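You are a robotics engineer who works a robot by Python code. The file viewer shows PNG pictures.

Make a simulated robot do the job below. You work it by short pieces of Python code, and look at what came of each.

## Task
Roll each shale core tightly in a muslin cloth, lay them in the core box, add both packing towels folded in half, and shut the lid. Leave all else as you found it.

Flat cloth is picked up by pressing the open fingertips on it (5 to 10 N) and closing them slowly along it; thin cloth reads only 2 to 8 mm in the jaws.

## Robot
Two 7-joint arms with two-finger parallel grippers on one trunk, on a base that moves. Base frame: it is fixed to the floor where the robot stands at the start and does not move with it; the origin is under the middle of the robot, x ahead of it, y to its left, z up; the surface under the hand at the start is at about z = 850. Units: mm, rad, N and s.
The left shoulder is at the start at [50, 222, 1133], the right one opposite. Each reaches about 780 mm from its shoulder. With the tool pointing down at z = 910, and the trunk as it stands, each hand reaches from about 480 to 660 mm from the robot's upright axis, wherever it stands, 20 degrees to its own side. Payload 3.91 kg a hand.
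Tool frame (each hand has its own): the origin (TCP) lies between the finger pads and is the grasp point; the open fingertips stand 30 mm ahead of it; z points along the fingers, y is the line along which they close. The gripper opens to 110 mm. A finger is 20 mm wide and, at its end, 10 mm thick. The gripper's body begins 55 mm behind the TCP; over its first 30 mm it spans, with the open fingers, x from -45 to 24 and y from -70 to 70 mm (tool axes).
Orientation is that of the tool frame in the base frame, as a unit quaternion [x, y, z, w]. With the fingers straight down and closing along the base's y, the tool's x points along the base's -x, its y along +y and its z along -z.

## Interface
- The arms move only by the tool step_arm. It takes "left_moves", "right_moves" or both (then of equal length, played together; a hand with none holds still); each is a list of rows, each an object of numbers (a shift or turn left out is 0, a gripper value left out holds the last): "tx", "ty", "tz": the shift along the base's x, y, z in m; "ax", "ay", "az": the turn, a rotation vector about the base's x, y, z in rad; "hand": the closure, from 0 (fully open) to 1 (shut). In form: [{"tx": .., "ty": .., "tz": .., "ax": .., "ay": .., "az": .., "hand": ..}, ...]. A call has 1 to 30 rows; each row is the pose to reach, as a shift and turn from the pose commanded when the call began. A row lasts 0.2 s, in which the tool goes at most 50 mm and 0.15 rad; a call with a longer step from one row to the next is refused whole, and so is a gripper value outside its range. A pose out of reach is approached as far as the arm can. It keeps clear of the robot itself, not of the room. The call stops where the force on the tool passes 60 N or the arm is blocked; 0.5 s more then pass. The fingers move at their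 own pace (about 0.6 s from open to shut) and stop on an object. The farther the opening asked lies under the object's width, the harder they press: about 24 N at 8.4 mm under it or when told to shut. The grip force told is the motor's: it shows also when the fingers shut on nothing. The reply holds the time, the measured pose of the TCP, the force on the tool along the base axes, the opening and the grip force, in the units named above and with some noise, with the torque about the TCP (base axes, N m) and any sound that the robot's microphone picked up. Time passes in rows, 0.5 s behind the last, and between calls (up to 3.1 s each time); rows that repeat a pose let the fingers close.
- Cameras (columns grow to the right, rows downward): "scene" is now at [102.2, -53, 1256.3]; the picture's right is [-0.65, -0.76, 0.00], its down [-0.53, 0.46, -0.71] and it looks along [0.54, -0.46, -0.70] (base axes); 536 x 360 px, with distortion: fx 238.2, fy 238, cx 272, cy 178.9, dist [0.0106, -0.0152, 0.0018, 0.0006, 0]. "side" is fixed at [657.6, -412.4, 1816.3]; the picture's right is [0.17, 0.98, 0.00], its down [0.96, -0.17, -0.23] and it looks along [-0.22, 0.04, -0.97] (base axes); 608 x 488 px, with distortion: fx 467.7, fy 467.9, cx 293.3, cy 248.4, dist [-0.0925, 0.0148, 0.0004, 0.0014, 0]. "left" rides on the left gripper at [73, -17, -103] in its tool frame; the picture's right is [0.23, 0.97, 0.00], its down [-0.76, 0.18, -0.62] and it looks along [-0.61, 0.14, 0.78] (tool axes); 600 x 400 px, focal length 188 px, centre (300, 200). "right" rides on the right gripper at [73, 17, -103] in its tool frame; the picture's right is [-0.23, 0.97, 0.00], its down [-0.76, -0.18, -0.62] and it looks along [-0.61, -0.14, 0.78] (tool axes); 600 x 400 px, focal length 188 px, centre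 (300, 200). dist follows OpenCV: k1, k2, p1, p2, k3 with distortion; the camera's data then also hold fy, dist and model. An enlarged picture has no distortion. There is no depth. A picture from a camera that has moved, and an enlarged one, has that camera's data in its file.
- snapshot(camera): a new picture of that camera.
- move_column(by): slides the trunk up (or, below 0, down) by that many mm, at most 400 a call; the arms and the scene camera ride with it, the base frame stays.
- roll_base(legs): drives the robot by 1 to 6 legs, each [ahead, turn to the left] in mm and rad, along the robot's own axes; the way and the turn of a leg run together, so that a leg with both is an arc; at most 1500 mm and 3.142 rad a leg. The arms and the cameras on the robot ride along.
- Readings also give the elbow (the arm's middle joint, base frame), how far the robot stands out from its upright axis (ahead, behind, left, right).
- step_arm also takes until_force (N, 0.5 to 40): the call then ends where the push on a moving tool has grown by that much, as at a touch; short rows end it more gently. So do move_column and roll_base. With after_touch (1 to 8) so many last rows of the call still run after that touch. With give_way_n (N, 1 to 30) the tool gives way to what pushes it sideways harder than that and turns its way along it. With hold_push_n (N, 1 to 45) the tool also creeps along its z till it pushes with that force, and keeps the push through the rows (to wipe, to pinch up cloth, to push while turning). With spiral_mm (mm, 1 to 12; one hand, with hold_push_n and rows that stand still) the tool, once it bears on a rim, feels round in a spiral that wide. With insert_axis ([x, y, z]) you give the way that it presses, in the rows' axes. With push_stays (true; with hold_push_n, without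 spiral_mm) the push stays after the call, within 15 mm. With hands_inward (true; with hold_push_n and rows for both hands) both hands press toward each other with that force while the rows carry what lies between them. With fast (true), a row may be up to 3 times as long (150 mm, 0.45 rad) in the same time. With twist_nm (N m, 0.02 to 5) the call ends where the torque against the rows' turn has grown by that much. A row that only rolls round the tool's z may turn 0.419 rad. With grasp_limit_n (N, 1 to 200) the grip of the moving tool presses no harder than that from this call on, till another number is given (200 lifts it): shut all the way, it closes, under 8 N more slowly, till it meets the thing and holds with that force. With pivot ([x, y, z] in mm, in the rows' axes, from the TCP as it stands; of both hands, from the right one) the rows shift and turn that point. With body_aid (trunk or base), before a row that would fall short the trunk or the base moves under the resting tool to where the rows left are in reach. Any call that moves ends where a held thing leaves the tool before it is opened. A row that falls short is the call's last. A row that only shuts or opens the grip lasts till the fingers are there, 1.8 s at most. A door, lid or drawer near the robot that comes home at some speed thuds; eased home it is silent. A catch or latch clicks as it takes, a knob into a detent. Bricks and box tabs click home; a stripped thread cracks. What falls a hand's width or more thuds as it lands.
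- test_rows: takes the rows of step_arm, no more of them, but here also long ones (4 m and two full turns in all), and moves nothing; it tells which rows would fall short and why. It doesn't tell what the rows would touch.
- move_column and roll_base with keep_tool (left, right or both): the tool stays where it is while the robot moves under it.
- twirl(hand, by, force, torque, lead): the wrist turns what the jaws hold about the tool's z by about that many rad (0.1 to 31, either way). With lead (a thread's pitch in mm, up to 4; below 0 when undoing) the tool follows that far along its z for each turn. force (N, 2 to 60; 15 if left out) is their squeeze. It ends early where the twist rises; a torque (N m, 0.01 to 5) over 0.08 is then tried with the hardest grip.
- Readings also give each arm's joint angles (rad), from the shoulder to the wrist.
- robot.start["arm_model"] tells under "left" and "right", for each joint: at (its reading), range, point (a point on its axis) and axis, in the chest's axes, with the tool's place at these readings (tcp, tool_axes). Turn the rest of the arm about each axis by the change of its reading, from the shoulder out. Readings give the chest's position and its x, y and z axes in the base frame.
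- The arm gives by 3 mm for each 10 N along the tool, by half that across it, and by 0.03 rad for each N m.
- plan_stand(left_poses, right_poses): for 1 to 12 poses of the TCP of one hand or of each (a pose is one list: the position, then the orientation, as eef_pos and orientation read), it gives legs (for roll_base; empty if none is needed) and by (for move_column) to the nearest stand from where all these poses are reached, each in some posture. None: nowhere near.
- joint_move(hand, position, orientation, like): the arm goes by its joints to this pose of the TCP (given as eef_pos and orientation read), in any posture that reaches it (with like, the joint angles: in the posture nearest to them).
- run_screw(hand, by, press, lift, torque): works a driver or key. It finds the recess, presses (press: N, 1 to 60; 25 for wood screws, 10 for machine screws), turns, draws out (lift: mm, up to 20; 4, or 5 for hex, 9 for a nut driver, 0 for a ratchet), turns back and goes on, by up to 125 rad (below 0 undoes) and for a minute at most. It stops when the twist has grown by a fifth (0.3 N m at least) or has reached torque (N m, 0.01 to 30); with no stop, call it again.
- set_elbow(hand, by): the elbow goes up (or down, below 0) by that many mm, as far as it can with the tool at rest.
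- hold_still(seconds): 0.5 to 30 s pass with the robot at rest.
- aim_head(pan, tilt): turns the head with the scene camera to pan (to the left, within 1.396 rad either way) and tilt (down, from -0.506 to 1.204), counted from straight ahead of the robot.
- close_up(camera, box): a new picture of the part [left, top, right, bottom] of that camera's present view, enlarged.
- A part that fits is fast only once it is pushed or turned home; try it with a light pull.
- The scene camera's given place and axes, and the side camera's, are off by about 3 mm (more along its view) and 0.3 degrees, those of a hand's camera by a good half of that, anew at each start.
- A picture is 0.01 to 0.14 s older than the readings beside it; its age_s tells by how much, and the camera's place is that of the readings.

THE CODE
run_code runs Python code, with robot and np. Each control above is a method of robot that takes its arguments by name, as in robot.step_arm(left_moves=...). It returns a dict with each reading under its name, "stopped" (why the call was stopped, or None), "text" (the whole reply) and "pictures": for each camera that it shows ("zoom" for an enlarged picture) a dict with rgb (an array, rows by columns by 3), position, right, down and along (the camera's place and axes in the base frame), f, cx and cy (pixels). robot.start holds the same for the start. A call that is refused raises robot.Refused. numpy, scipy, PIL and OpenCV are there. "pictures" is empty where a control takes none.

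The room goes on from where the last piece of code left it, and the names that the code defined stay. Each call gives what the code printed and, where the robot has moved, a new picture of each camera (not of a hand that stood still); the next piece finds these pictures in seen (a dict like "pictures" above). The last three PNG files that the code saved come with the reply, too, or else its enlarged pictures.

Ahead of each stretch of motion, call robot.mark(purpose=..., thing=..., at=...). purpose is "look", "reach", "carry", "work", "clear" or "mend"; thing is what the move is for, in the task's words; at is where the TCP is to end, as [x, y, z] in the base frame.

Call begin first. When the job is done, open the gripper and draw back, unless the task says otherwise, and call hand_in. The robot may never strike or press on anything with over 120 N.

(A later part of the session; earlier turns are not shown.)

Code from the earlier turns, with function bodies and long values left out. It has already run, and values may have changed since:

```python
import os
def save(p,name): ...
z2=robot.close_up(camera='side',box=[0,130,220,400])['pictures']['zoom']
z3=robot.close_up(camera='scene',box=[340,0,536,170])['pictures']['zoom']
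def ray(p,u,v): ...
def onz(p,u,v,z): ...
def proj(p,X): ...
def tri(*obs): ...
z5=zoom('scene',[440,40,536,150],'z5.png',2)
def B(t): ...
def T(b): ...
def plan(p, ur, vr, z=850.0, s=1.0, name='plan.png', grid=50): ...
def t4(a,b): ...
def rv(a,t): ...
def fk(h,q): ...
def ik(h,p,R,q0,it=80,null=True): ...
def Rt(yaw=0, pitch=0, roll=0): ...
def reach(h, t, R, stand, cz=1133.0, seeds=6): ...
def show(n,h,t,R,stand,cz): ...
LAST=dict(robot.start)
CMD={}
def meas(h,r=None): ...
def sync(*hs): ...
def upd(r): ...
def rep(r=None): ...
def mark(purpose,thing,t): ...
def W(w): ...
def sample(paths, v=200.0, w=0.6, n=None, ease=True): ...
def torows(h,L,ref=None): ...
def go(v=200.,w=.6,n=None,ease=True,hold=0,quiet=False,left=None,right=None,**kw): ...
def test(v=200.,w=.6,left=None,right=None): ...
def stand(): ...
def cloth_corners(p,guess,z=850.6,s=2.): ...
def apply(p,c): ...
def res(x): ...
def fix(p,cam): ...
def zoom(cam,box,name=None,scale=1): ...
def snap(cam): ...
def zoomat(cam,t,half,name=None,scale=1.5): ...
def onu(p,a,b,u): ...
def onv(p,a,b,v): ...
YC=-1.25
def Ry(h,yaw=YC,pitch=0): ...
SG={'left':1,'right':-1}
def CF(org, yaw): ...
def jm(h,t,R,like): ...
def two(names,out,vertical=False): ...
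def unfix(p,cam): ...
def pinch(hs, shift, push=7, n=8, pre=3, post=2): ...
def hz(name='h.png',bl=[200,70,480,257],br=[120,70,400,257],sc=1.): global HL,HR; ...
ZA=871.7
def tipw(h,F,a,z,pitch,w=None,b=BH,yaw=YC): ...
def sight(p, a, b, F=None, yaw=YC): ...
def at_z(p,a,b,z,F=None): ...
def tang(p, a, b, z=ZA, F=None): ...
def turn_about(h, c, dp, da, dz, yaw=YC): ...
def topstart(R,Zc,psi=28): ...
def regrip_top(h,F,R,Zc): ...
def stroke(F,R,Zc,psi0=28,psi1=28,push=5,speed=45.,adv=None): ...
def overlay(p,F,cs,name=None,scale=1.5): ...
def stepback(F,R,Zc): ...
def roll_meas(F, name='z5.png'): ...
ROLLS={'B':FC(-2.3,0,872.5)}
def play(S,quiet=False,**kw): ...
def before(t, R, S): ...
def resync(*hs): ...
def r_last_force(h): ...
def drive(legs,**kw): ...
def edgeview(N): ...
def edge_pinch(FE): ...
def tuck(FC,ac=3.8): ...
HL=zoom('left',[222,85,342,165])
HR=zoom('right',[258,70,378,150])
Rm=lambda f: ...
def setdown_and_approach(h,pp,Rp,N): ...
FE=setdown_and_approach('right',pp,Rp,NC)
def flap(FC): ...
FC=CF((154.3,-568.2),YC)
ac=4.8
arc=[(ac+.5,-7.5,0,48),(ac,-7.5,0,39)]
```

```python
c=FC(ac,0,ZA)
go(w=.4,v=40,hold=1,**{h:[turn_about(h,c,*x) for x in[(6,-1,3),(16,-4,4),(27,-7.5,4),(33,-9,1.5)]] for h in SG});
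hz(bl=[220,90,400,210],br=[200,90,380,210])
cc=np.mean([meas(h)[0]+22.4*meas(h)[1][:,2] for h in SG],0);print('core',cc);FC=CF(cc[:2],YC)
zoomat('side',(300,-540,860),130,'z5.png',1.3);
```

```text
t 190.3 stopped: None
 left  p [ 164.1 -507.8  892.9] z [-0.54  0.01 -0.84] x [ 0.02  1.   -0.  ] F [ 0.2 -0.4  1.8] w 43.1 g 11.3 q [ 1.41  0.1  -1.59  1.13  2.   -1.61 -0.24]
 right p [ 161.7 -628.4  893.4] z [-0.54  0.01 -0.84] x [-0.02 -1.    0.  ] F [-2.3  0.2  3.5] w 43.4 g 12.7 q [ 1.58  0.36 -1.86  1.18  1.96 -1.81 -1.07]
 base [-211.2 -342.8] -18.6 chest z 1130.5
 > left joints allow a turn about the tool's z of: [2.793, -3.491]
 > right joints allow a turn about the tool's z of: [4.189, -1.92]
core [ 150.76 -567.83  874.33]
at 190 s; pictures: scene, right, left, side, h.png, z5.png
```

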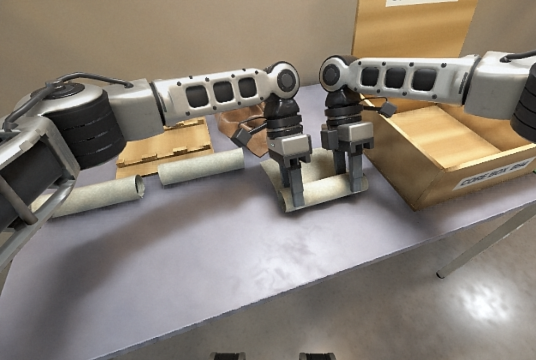

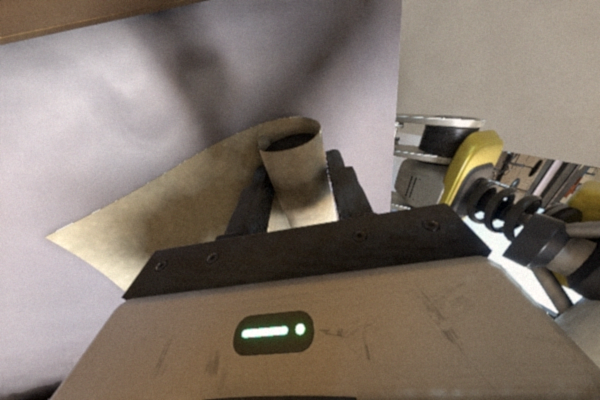

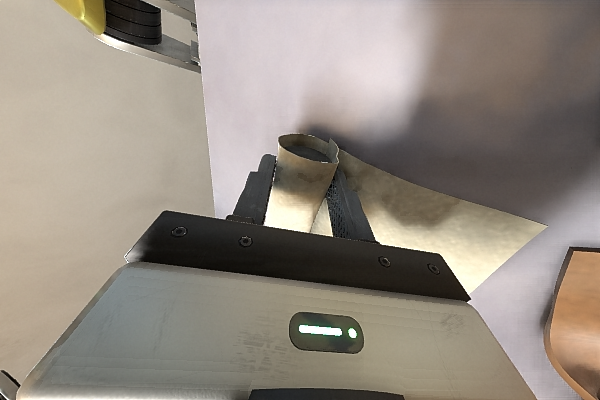

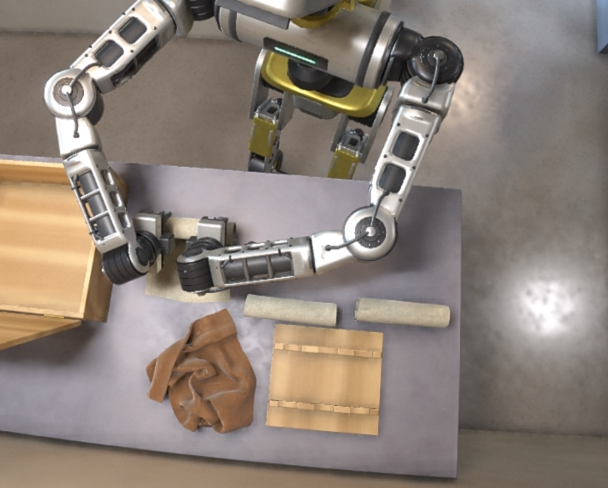

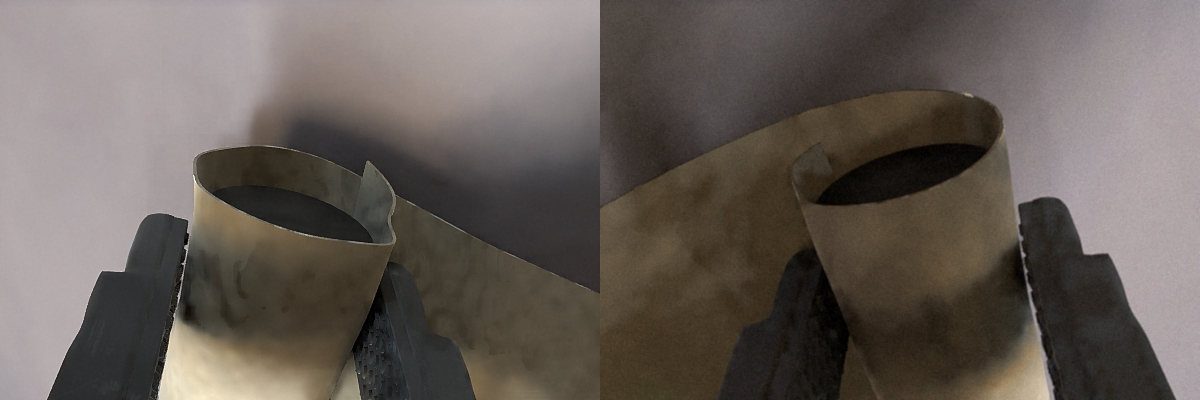

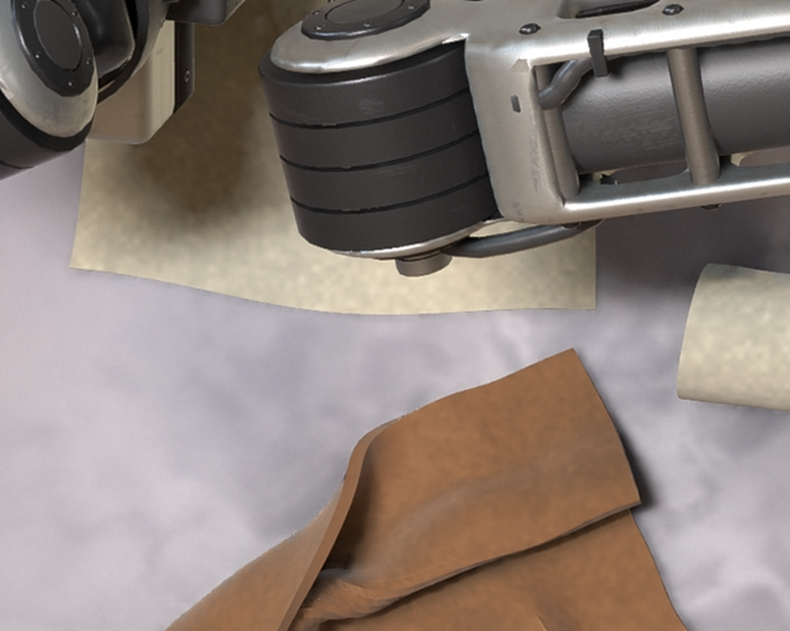

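```python
regrip_top('left',FC,21.7,ZA+.5)
regrip_top('right',FC,21.7,ZA+.5)
adv=stroke(FC,21.7,ZA+.5);FC=CF(FC(adv,0,0)[:2],YC);print(adv,FC(0,0,0))
hz(bl=[222,85,342,165],br=[258,70,378,150])
zoomat('scene',FC(0,0,869),130,'z4.png',1.5);
```

```text
t 193.6 stopped: None
 left  p [ 127.6 -507.   921.7] z [ 0. -0. -1.] x [ 0.02  1.   -0.  ] F [-2.   0.1  5.9] w 12.0 g 0.0 q [ 1.65  0.12 -1.71  1.68  1.64 -1.43  0.28]
 right p [ 161.7 -628.3  893.3] z [-0.54  0.01 -0.84] x [-0.03 -1.    0.  ] F [-2.1 -0.4  4. ] w 43.4 g 11.8 q [ 1.58  0.36 -1.86  1.18  1.96 -1.81 -1.07]
 base [-211.3 -342.7] -18.6 chest z 1128.8
 > left joints allow a turn about the tool's z of: [3.142, -3.142]
t 197.1 stopped: None
 left  p [ 127.3 -507.   921.5] z [ 0. -0. -1.] x [ 0.02  1.   -0.  ] F [-2.4 -0.1  3.7] w 12.3 g 0.1 q [ 1.65  0.11 -1.72  1.67  1.63 -1.42  0.28]
 right p [ 124.9 -627.3  921. ] z [-0.  0. -1.] x [-0.02 -1.   -0.  ] F [-1.6 -0.1  3.4] w 11.8 g 0.1 q [ 1.72  0.77 -1.82  1.94  1.62 -1.4  -0.72]
 base [-211.3 -342.7] -18.6 chest z 1131.3
 > right joints allow a turn about the tool's z of: [3.665, -2.269]
t 200.6 stopped: None
 left  p [ 224.9 -509.1  920.5] z [-0. -0. -1.] x [ 0.02  1.   -0.  ] F [-1.   0.7  4. ] w 12.0 g 0.1 q [ 1.61  0.13 -1.7   1.35  1.64 -1.46 -0.05]
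 right p [ 223.1 -629.5  921.3] z [-0. -0. -1.] x [-0.02 -1.    0.  ] F [-1.6  0.3  3.6] w 11.8 g 0.1 q [ 1.65  0.52 -1.76  1.46  1.66 -1.43 -0.94]
 base [-211.3 -342.7] -18.6 chest z 1131.2
 > left joints allow a turn about the tool's z of: [2.793, -2.967]
 > right joints allow a turn about the tool's z of: [4.189, -1.92]
49.11877859470239 [ 199.87 -568.9     0.  ]
at 201 s; pictures: scene, right, left, side, h.png, z4.png
```

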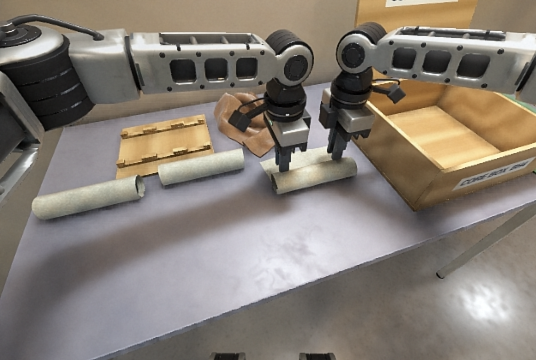

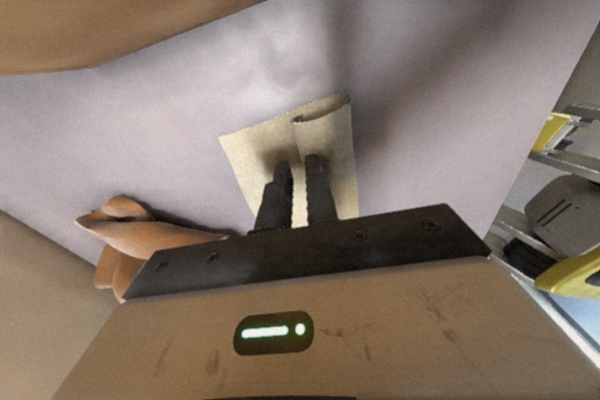

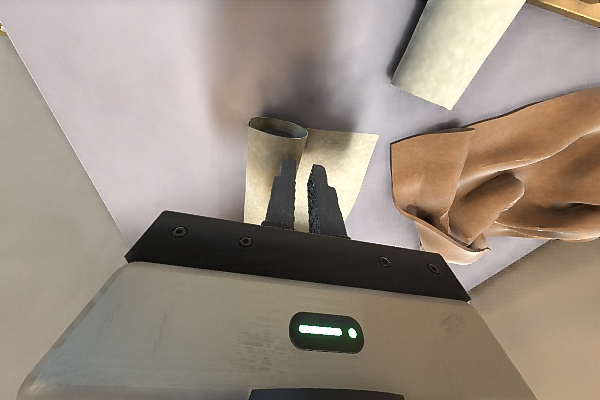

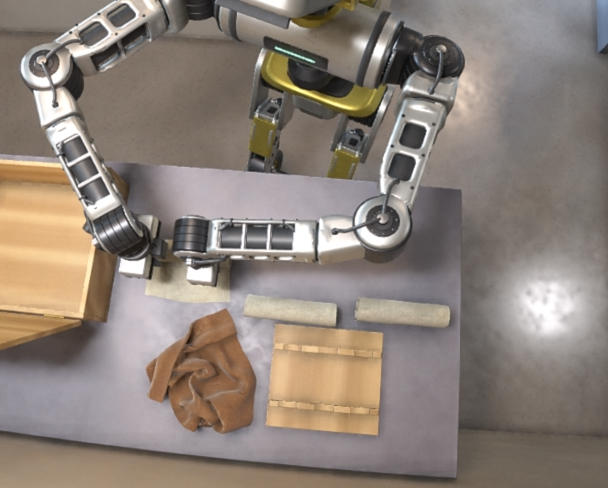

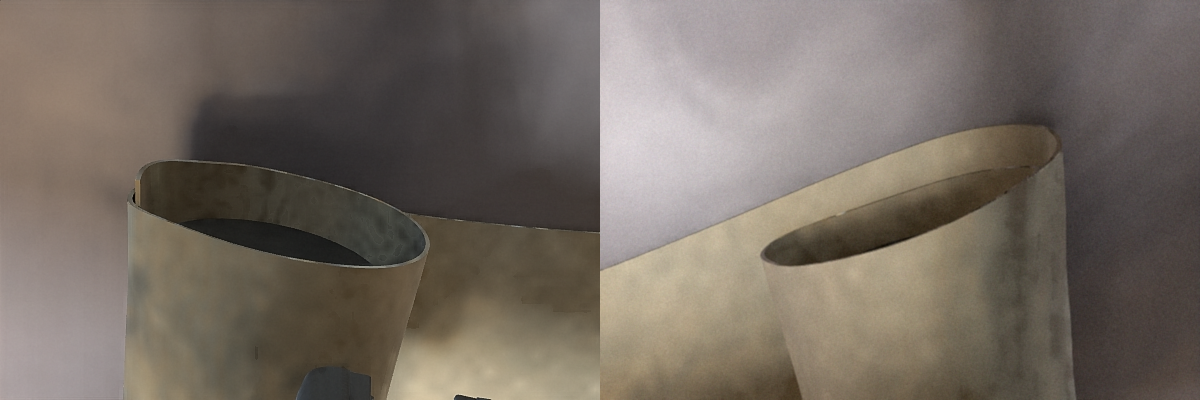

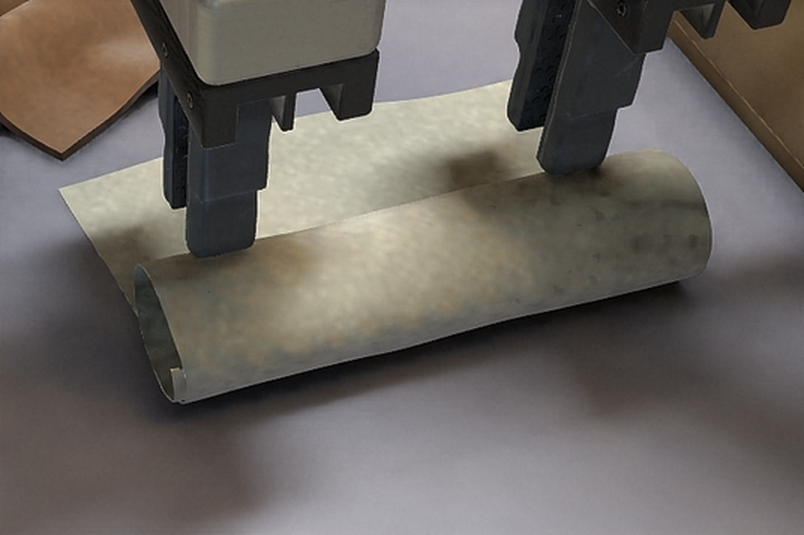

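```python
tl=[tang(HL,125,350)[0],tang(HL,408,330)[0]];tr=[tang(HR,471,350)[0],tang(HR,186,350)[0]];print(tl,tr)
stepback(FC,22.2,ZA+.5)
adv=stroke(FC,22.5,ZA+.5);FC=CF(FC(adv+.3,0,0)[:2],YC);print(adv,FC(0,0,0))
hz(bl=[220,70,420,203],br=[180,70,380,203])
zoomat('scene',FC(0,0,869),130,'z4.png',1.5);
```

```text
[-23.1, 23.6] [-21.9, 23.6]
t 202.5 stopped: None
 left  p [ 175.9 -508.3  921.8] z [ 0. -0. -1.] x [ 0.02  1.   -0.  ] F [-2.  -0.6  3.4] w 12.3 g 0.1 q [ 1.61  0.14 -1.69  1.53  1.62 -1.46  0.12]
 right p [ 173.8 -628.5  921.4] z [-0. -0. -1.] x [-0.02 -1.    0.  ] F [-1.9  0.5  3.6] w 11.8 g 0.1 q [ 1.66  0.65 -1.76  1.71  1.63 -1.43 -0.82]
 base [-211.3 -342.7] -18.6 chest z 1131.4
 > left joints allow a turn about the tool's z of: [2.967, -2.793]
 > right joints allow a turn about the tool's z of: [3.84, -2.094]
t 206.2 stopped: None
 left  p [ 275.5 -509.8  919.6] z [-0. -0. -1.] x [ 0.02  1.   -0.  ] F [-1.5 -0.5  2.5] w 12.0 g 0.0 q [ 1.57  0.1  -1.66  1.12  1.61 -1.49 -0.24]
 right p [ 273.2 -630.1  921.7] z [-0.  0. -1.] x [-0.02 -1.   -0.  ] F [0.1 0.1 4.2] w 11.8 g 0.1 q [ 1.6   0.36 -1.7   1.16  1.65 -1.48 -1.08]
 base [-211.2 -342.7] -18.6 chest z 1131.2
 > left joints allow a turn about the tool's z of: [2.618, -3.316]
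 > right joints allow a turn about the tool's z of: [4.014, -1.92]
49.90068609959585 [ 250.06 -569.99    0.  ]
at 206 s; pictures: scene, right, left, side, h.png, z4.png
```

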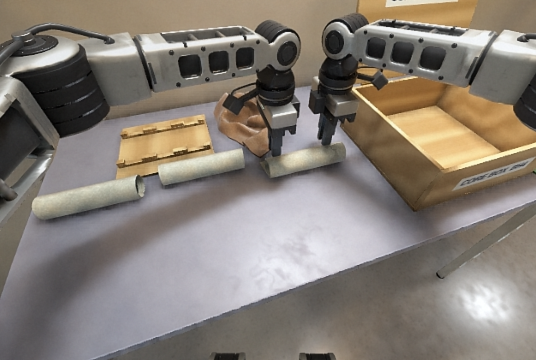

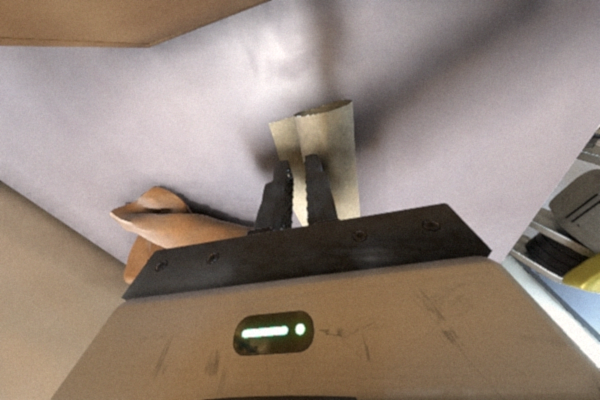

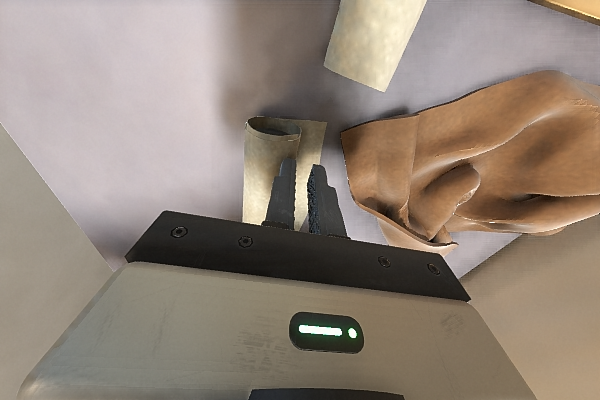

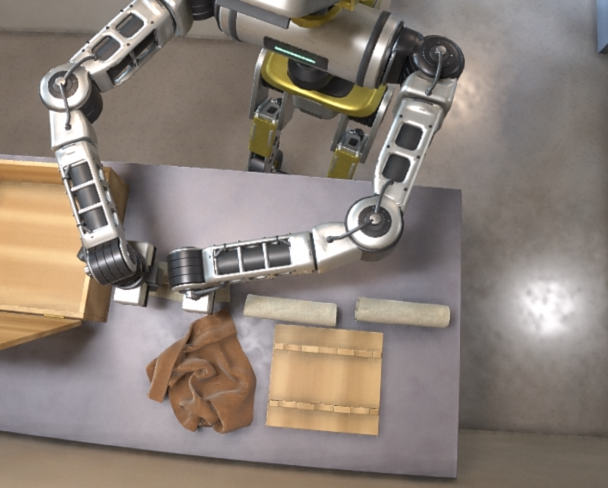

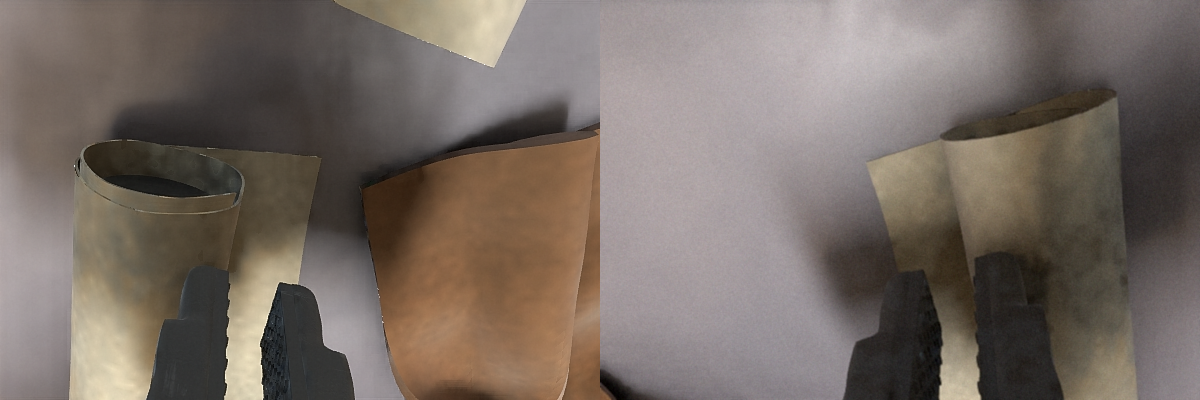

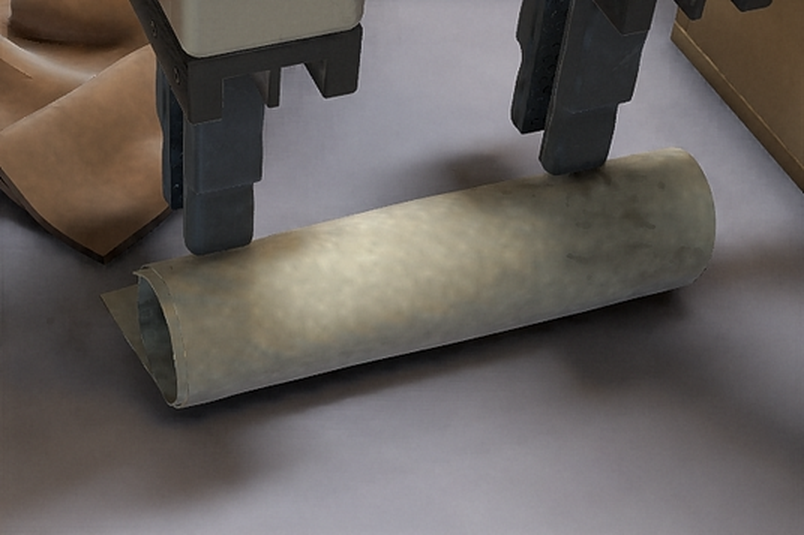

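```python
tl=[tang(HL,73,300)[0],tang(HL,236,230)[0]];tr=[tang(HR,528,300)[0],tang(HR,358,200)[0]];print(tl,tr)
cl=at_z(HL,320,157,850.7);cr=at_z(HR,268,162,850.7);print(cl,cr)
off=float(np.clip((sum(tl)+sum(tr))/4,-3,3));print('off',off)
FC=CF(FC(off,0,0)[:2],YC)
stepback(FC,22.7,ZA+.7)
adv=stroke(FC,22.9,ZA+.7,adv=min(cl[0],cr[0])-off-7);FC=CF(FC(adv,0,0)[:2],YC);print(adv,FC(0,0,0))
mark('clear','rolled shale core',CMD['left'][0]+[0,0,25])
go(v=50,**{h:[(CMD[h][0]+[0,0,24],None)] for h in SG});
hz(bl=[220,60,420,193],br=[180,60,380,193])
zoomat('scene',FC(0,0,869),130,'z4.png',1.5);
zbx=zoom('scene',[330,0,536,220],'z5.png',2)
```

```text
[-23.9, 19.3] [-23.5, 19.8]
[ 40.2  92.9 850.7] [ 45.  -86.2 850.7]
off -2.0749999999999993
t 208.1 stopped: None
 left  p [ 224.4 -509.7  920.7] z [-0. -0. -1.] x [ 0.02  1.   -0.  ] F [-1.3 -0.   0.2] w 12.3 g 0.1 q [ 1.57  0.13 -1.65  1.35  1.59 -1.5  -0.05]
 right p [ 222.2 -629.8  920.5] z [-0. -0. -1.] x [-0.02 -1.    0.  ] F [-1.9  0.7  0.1] w 12.0 g 0.0 q [ 1.61  0.52 -1.7   1.47  1.62 -1.47 -0.94]
 base [-211.3 -342.7] -18.6 chest z 1131.3
 > left joints allow a turn about the tool's z of: [2.793, -2.967]
 > right joints allow a turn about the tool's z of: [3.84, -1.92]
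t 210.6 stopped: None
 left  p [ 293.8 -510.2  922.7] z [-0. -0. -1.] x [ 0.02  1.   -0.  ] F [-1.8 -0.8  3.3] w 12.3 g 0.1 q [ 1.56  0.07 -1.62  1.01  1.59 -1.52 -0.32]
 right p [ 291.9 -630.7  923.2] z [-0.  0. -1.] x [-0.02 -1.   -0.  ] F [-1.8  0.9  3.9] w 12.0 g 0.2 q [ 1.58  0.29 -1.66  1.02  1.63 -1.5  -1.15]
 base [-211.3 -342.7] -18.6 chest z 1131.2
 > left joints allow a turn about the tool's z of: [2.618, -3.316]
 > right joints allow a turn about the tool's z of: [4.189, -1.745]
35.275000000000006 [ 283.25 -570.72    0.  ]
t 211.9 stopped: None
 left  p [ 294.8 -510.9  944.5] z [-0. -0. -1.] x [ 0.02  1.   -0.  ] F [-0.8 -0.1 -0.1] w 12.3 g 0.1 q [ 1.59  0.07 -1.6   1.02  1.6  -1.56 -0.32]
 right p [ 292.1 -631.2  943.7] z [-0. -0. -1.] x [-0.02 -1.    0.  ] F [-0.5 -0.1 -0.7] w 12.0 g 0.0 q [ 1.61  0.3  -1.64  1.02  1.64 -1.54 -1.15]
 base [-211.3 -342.7] -18.6 chest z 1131.2
 > left joints allow a turn about the tool's z of: [2.618, -3.316]
 > right joints allow a turn about the tool's z of: [4.189, -1.745]
at 212 s; pictures: scene, right, left, side, h.png, z4.png, z5.png
```

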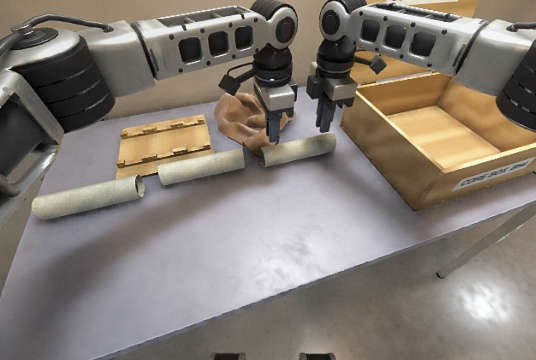

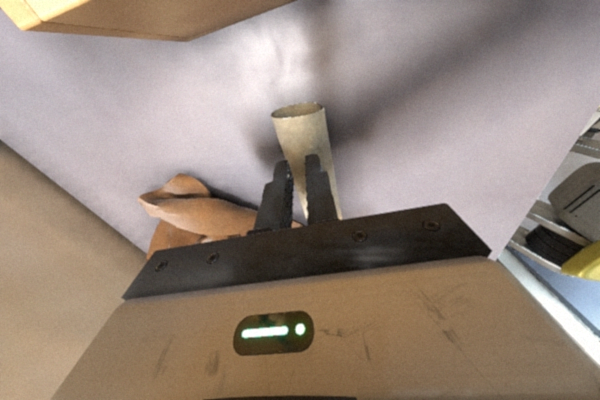

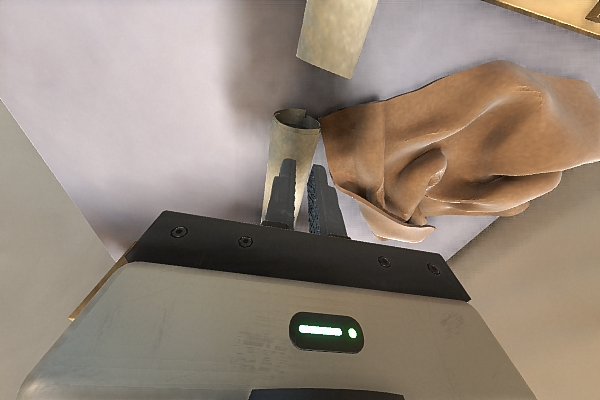

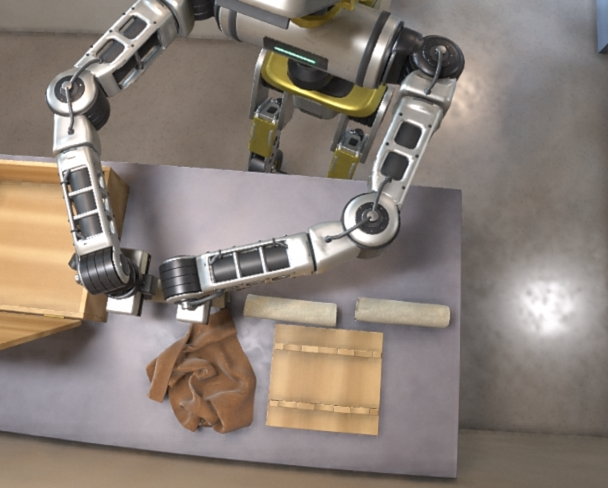

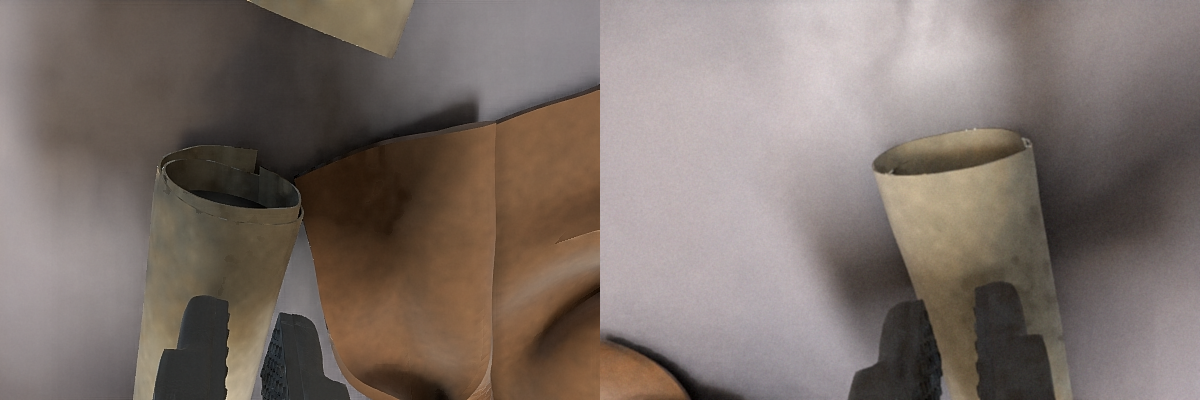

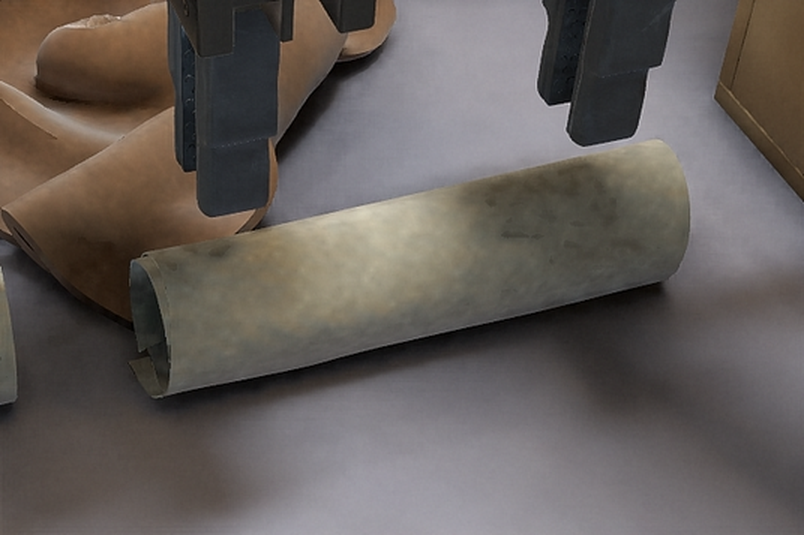

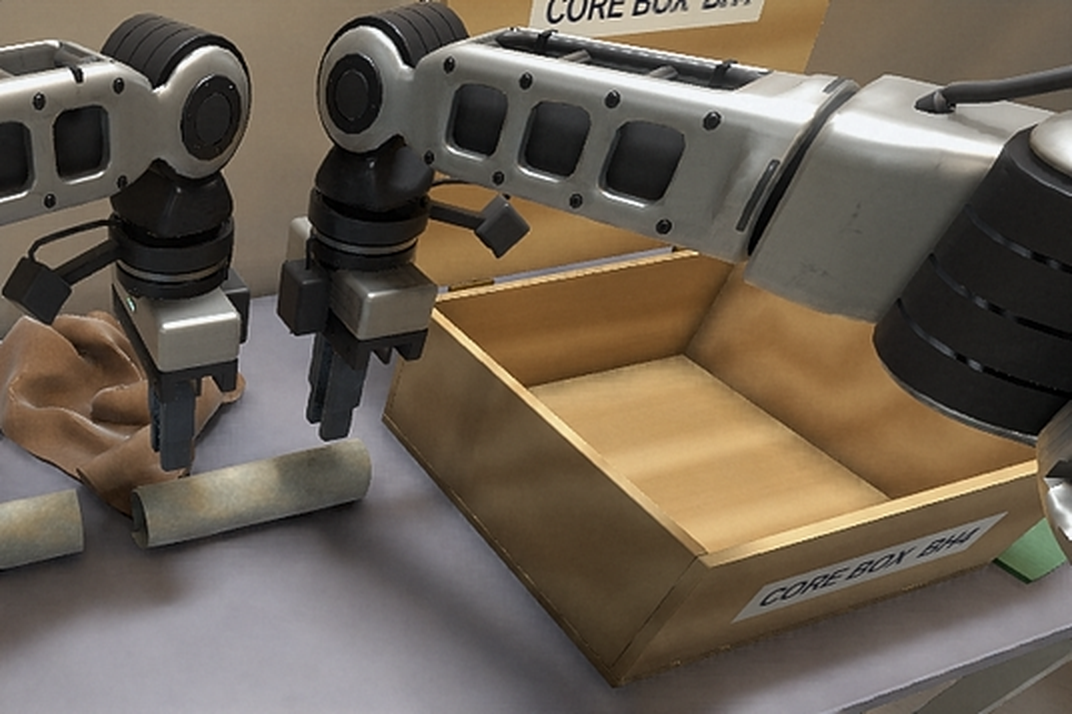

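```python
z2f=fix(z2,'side');z3f=fix(z3,'scene')
def tr3(n,*o):
    X,e=tri(*o);print(n,T(X).round(1),e)
tr3('top near-left outer',(z2f,262,71),(zbx,711/2,567/2),(z3f,296,243))
tr3('bottom near-left',(z2f,297,105),(zbx,612/2,686/2))
tr3('bottom far-left',(z2f,256,341),(zbx,384/2,416/2))
tr3('floor far-right',(zbx,684/2,353/2),(z3f,254,191),(fix(z5,'scene'),187/2,324/2))
print('floor near-right',[T(onz(z2f,44,88,z)).round(1) for z in(856,860)])
print('floor far-right',[T(onz(zbx,684/2,353/2,z)).round(1) for z in(856,860)])
print('top near-right',T(onz(fix(z5,'scene'),812/2,338/2,964)),'top far-right',T(onz(zbx,700/2,250/2,964)))
plan(zbx,(30,400),(-1100,-700),z=964,s=2,name='p1.png',grid=20);
zs6=zoomat('side',(209,-880,930),230);plan(zs6,(30,400),(-1100,-700),z=964,s=2,name='p2.png',grid=20);two(['p1.png','p2.png'],'p1.png');os.remove('p2.png')
tl=[tang(HL,140,300)[0],tang(HL,278,290)[0]];tr=[tang(HR,452,300)[0],tang(HR,308,270)[0]];print(tl,tr)
```

```text
top near-left outer [  59.3 -732.   963.5] [1.1, 0.9, 1.0]
bottom near-left [  58.8 -730.6  850.9] [0.4, 0.4]
bottom far-left [ 356.3 -730.3  854.1] [1.5, 1.5]
floor far-right [  354.6 -1066.8   851.6] [2.2, 2.5, 1.0]
floor near-right [array([   65.1, -1053.5,   856. ]), array([   66.4, -1050.5,   860. ])]
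floor far-right [array([  352. , -1058.8,   856. ]), array([  347.4, -1051.9,   860. ])]
top near-right [   56.34 -1055.05   964.  ] top far-right [  352.41 -1005.98   964.  ]
[-21.5, 23.3] [-18.4, 25.8]
at 212 s; pictures: p1.png
```

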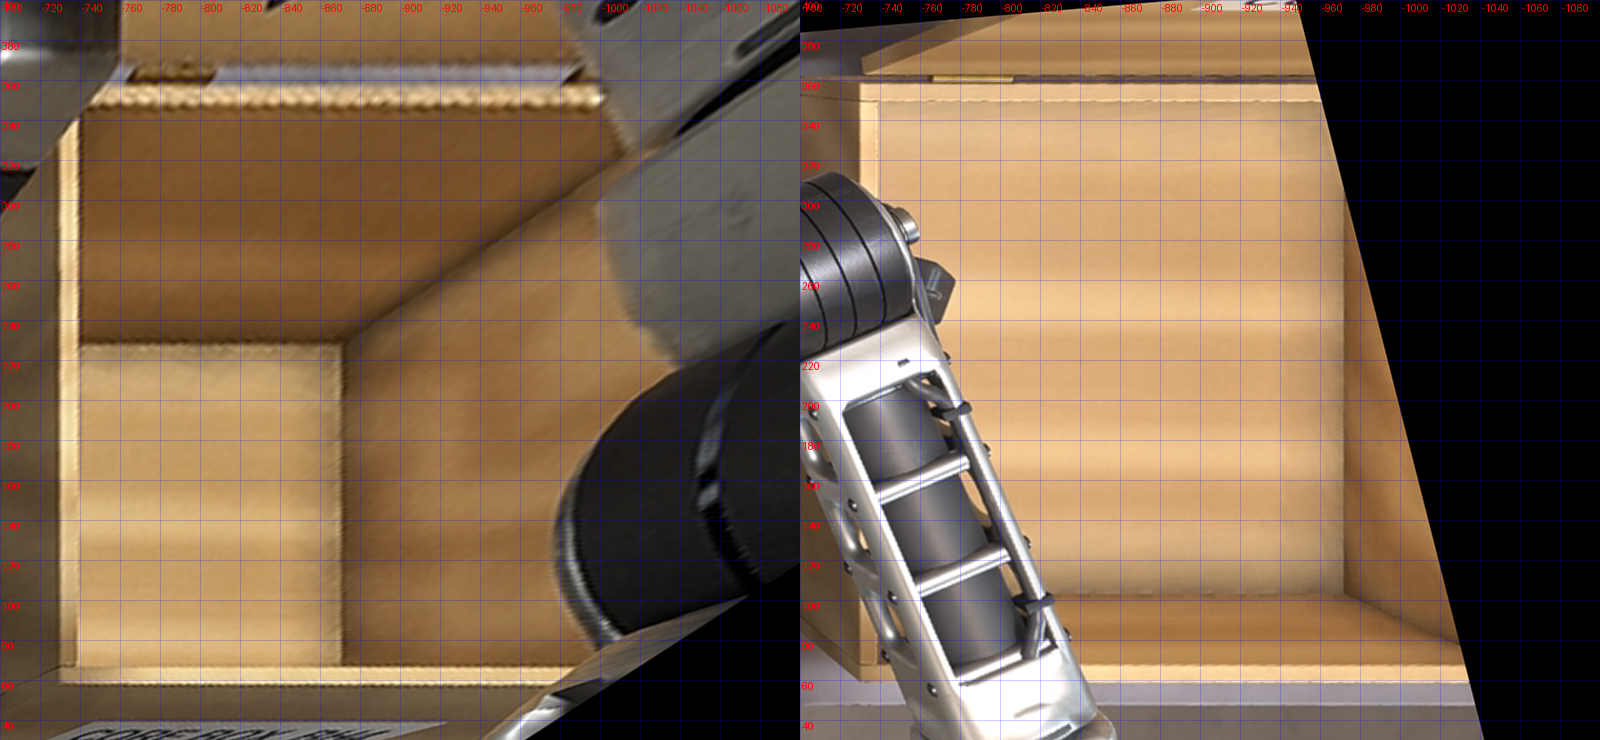

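```python
resync()
ROLLS['C']=np.array([285.,-571.5,873.])
def pick_roll(c,yaw=YC,via=[],left=None):
    Rr=Ry('right',yaw);pg=np.array([c[0],c[1],897.])
    mark('reach','rolled shale core',pg)
    PR=via+[(pg+[0,0,42],Rr,64),(pg,Rr,64)]
    kw={}
    if left is not None: kw['left']=left
    r=test(right=PR,**kw);assert 'every row' in r['text']
    go(right=PR,v=[200]*(len(PR)-1)+[90],quiet=True,**kw)
    go(right=[(None,None,35)],n=3,hold=1,ease=False);assert 42<LAST['right_gripper_width']<50
    return pg,Rr
PL=[((265,-420,975),Ry('left',8),20),((225,-290,995),Ry('left',30),34),((210,-225,1000),Ry('left',45),34)]
pg,Rr=pick_roll(ROLLS['C'],via=[((290,-615,950),Ry('right'),40)],left=PL)
mark('carry','rolled shale core into the core box',(205,-820,906))
go(right=[(pg+[-10,0,70],Rr)],v=110);
hz(bl=[220,60,420,193],br=[200,80,400,213])
zoomat('scene',(275,-571,930),130,'z4.png',1.5);
```

```text
11 rows: every row is in reach
t 221.0 stopped: None
 left  p [ 210.  -224.9  999.9] z [ 0.  0. -1.] x [-0.71  0.71  0.  ] F [-0.1  0.4  0. ] w 33.3 g 0.0 q [ 1.74  1.11 -1.54  2.14  1.73 -1.68  0.57]
 right p [ 284.8 -571.4  897.2] z [ 0. -0. -1.] x [-0.02 -1.    0.  ] F [-1.8 -0.4 -0.6] w 43.4 g 21.1 q [ 1.54  0.22 -1.68  1.1   1.59 -1.46 -0.99]
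 base [-211.3 -342.7] -18.6 chest z 1130.2
 > left_mean force: [0.01, 0.45, -0.09]
 > right_mean force: [-1.99, 0.1, -0.62]
 > right joints allow a turn about the tool's z of: [4.014, -1.92]
t 222.6 stopped: None
 left  p [ 210.3 -225.   999.8] z [-0.  0. -1.] x [-0.71  0.71  0.  ] F [-0.3  0.4  0.5] w 33.3 g 0.1 q [ 1.74  1.11 -1.54  2.13  1.73 -1.68  0.57]
 right p [ 275.6 -571.9  967.7] z [-0. -0. -1.] x [-0.02 -1.    0.  ] F [-0.6  1.1 -5.4] w 43.4 g 20.3 q [ 1.66  0.26 -1.63  1.18  1.67 -1.57 -0.96]
 base [-211.3 -342.7] -18.6 chest z 1129.5
 > right joints allow a turn about the tool's z of: [4.014, -1.92]
at 223 s; pictures: scene, right, left, side, h.png, z4.png
```

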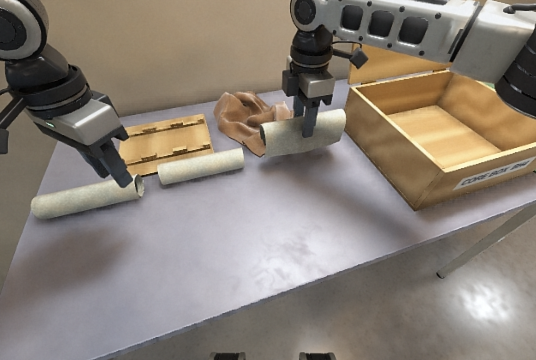

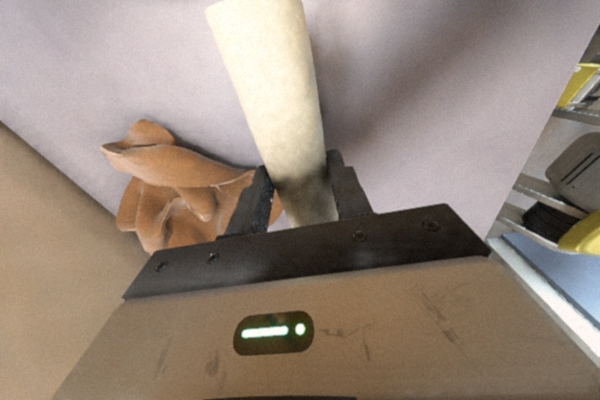

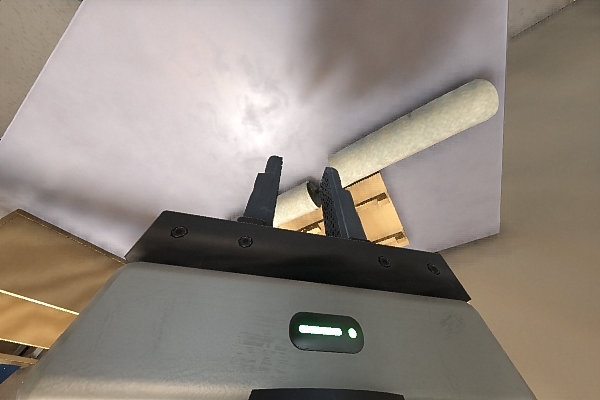

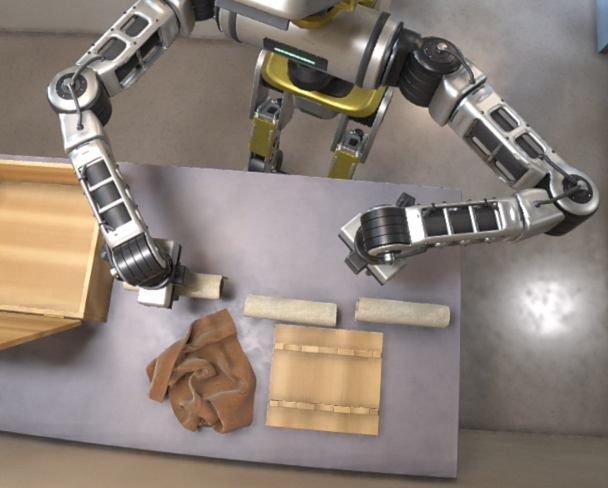

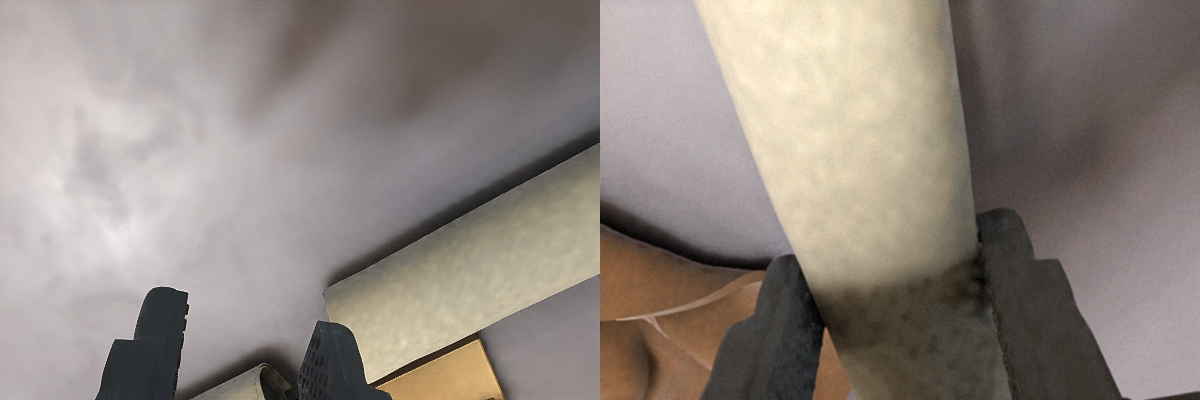

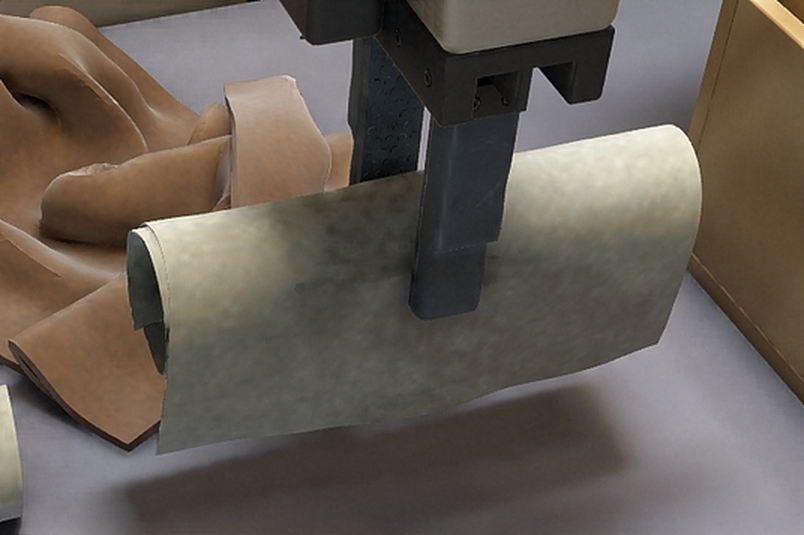

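```python
R0_=Rt(0)
def carry_roll(vb,via):
    pe=np.array([205.,vb,906.])
    PR=via+[((215,vb+75,1056),Rt(25)),((207,vb-25,1030),Rt(3)),(pe+[0,-40,34],R0_)]
    r=test(right=PR);assert 'every row' in r['text']
    go(right=PR,v=[200]*(len(PR)-1)+[130]);return pe
pe=carry_roll(-820,[((255,-590,1030),Rt(78))])
zoomat('scene',pe+[0,-20,-20],150,'z4.png',1.5);zoomat('side',pe+[0,-20,-20],150,'z5.png',1.3);
```

```text
17 rows: every row is in reach
t 228.0 stopped: None
 left  p [ 210.2 -225.2  999.7] z [-0.  0. -1.] x [-0.71  0.71  0.  ] F [-2.1  1.5  0.5] w 33.3 g 0.1 q [ 1.74  1.11 -1.54  2.14  1.73 -1.68  0.57]
 right p [ 205.  -860.5  940.7] z [ 0. -0. -1.] x [-1. -0. -0.] F [-0.2  1.  -4.7] w 43.4 g 20.7 q [ 1.63  0.78 -1.68  1.05  1.64 -1.53 -0.05]
 base [-211.3 -342.7] -18.6 chest z 1130.2
 > right joints allow a turn about the tool's z of: [2.967, -2.967]
at 229 s; pictures: scene, right, side, z4.png, z5.png
```

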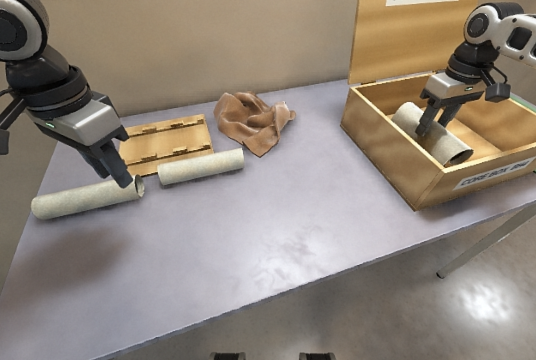

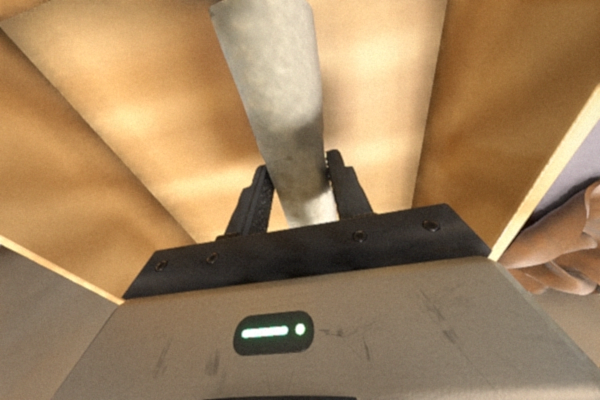

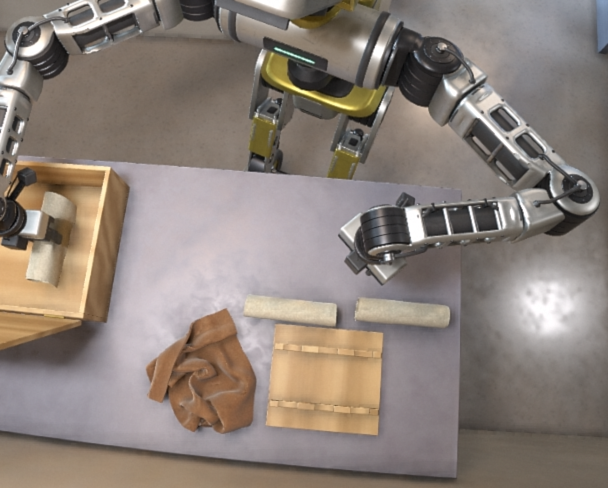

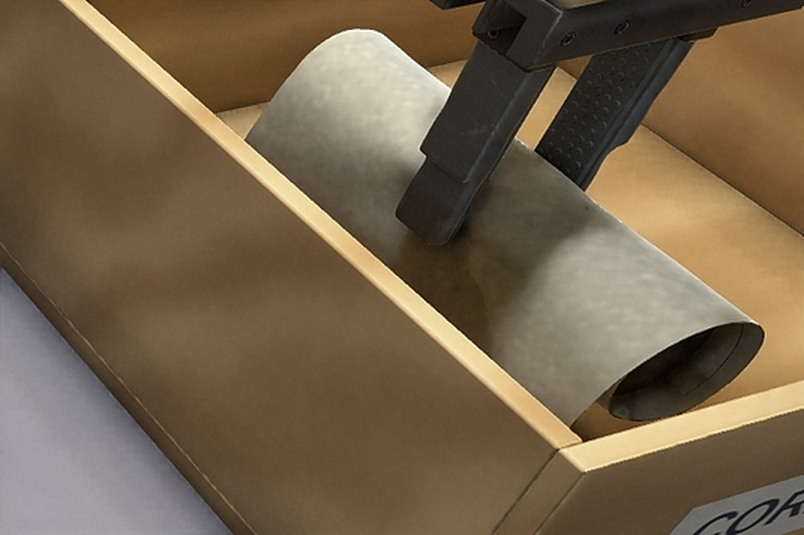

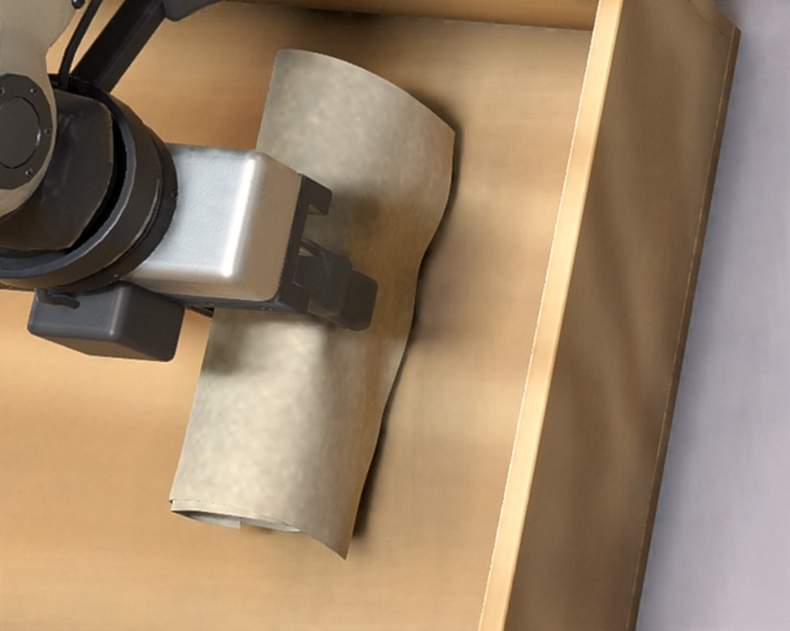

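```python
def lay(pe):
    go(right=[(pe+[0,-31,24],None),(pe+[0,-17,12],None),(pe+[0,-5,4],None),(pe+[0,0,-1],None)],v=45,hold=1)
    zoomat('scene',pe+[0,0,-20],150,'z4.png',1.5);zoomat('side',pe+[0,0,-20],150,'z5.png',1.3);
lay(pe)
```

```text
t 230.6 stopped: None
 left  p [ 210.  -225.1  999.9] z [ 0.  0. -1.] x [-0.71  0.71  0.  ] F [-2.2  1.6  0.4] w 33.3 g 0.1 q [ 1.74  1.11 -1.54  2.14  1.73 -1.68  0.57]
 right p [ 205.4 -820.2  907.2] z [ 0. -0. -1.] x [-1. -0. -0.] F [-1.3  0.1 -2.5] w 43.4 g 19.5 q [ 1.59  0.78 -1.73  1.19  1.63 -1.44  0.09]
 base [-211.3 -342.7] -18.6 chest z 1130.7
 > right joints allow a turn about the tool's z of: [2.793, -2.967]
at 231 s; pictures: scene, right, side, z4.png, z5.png
```

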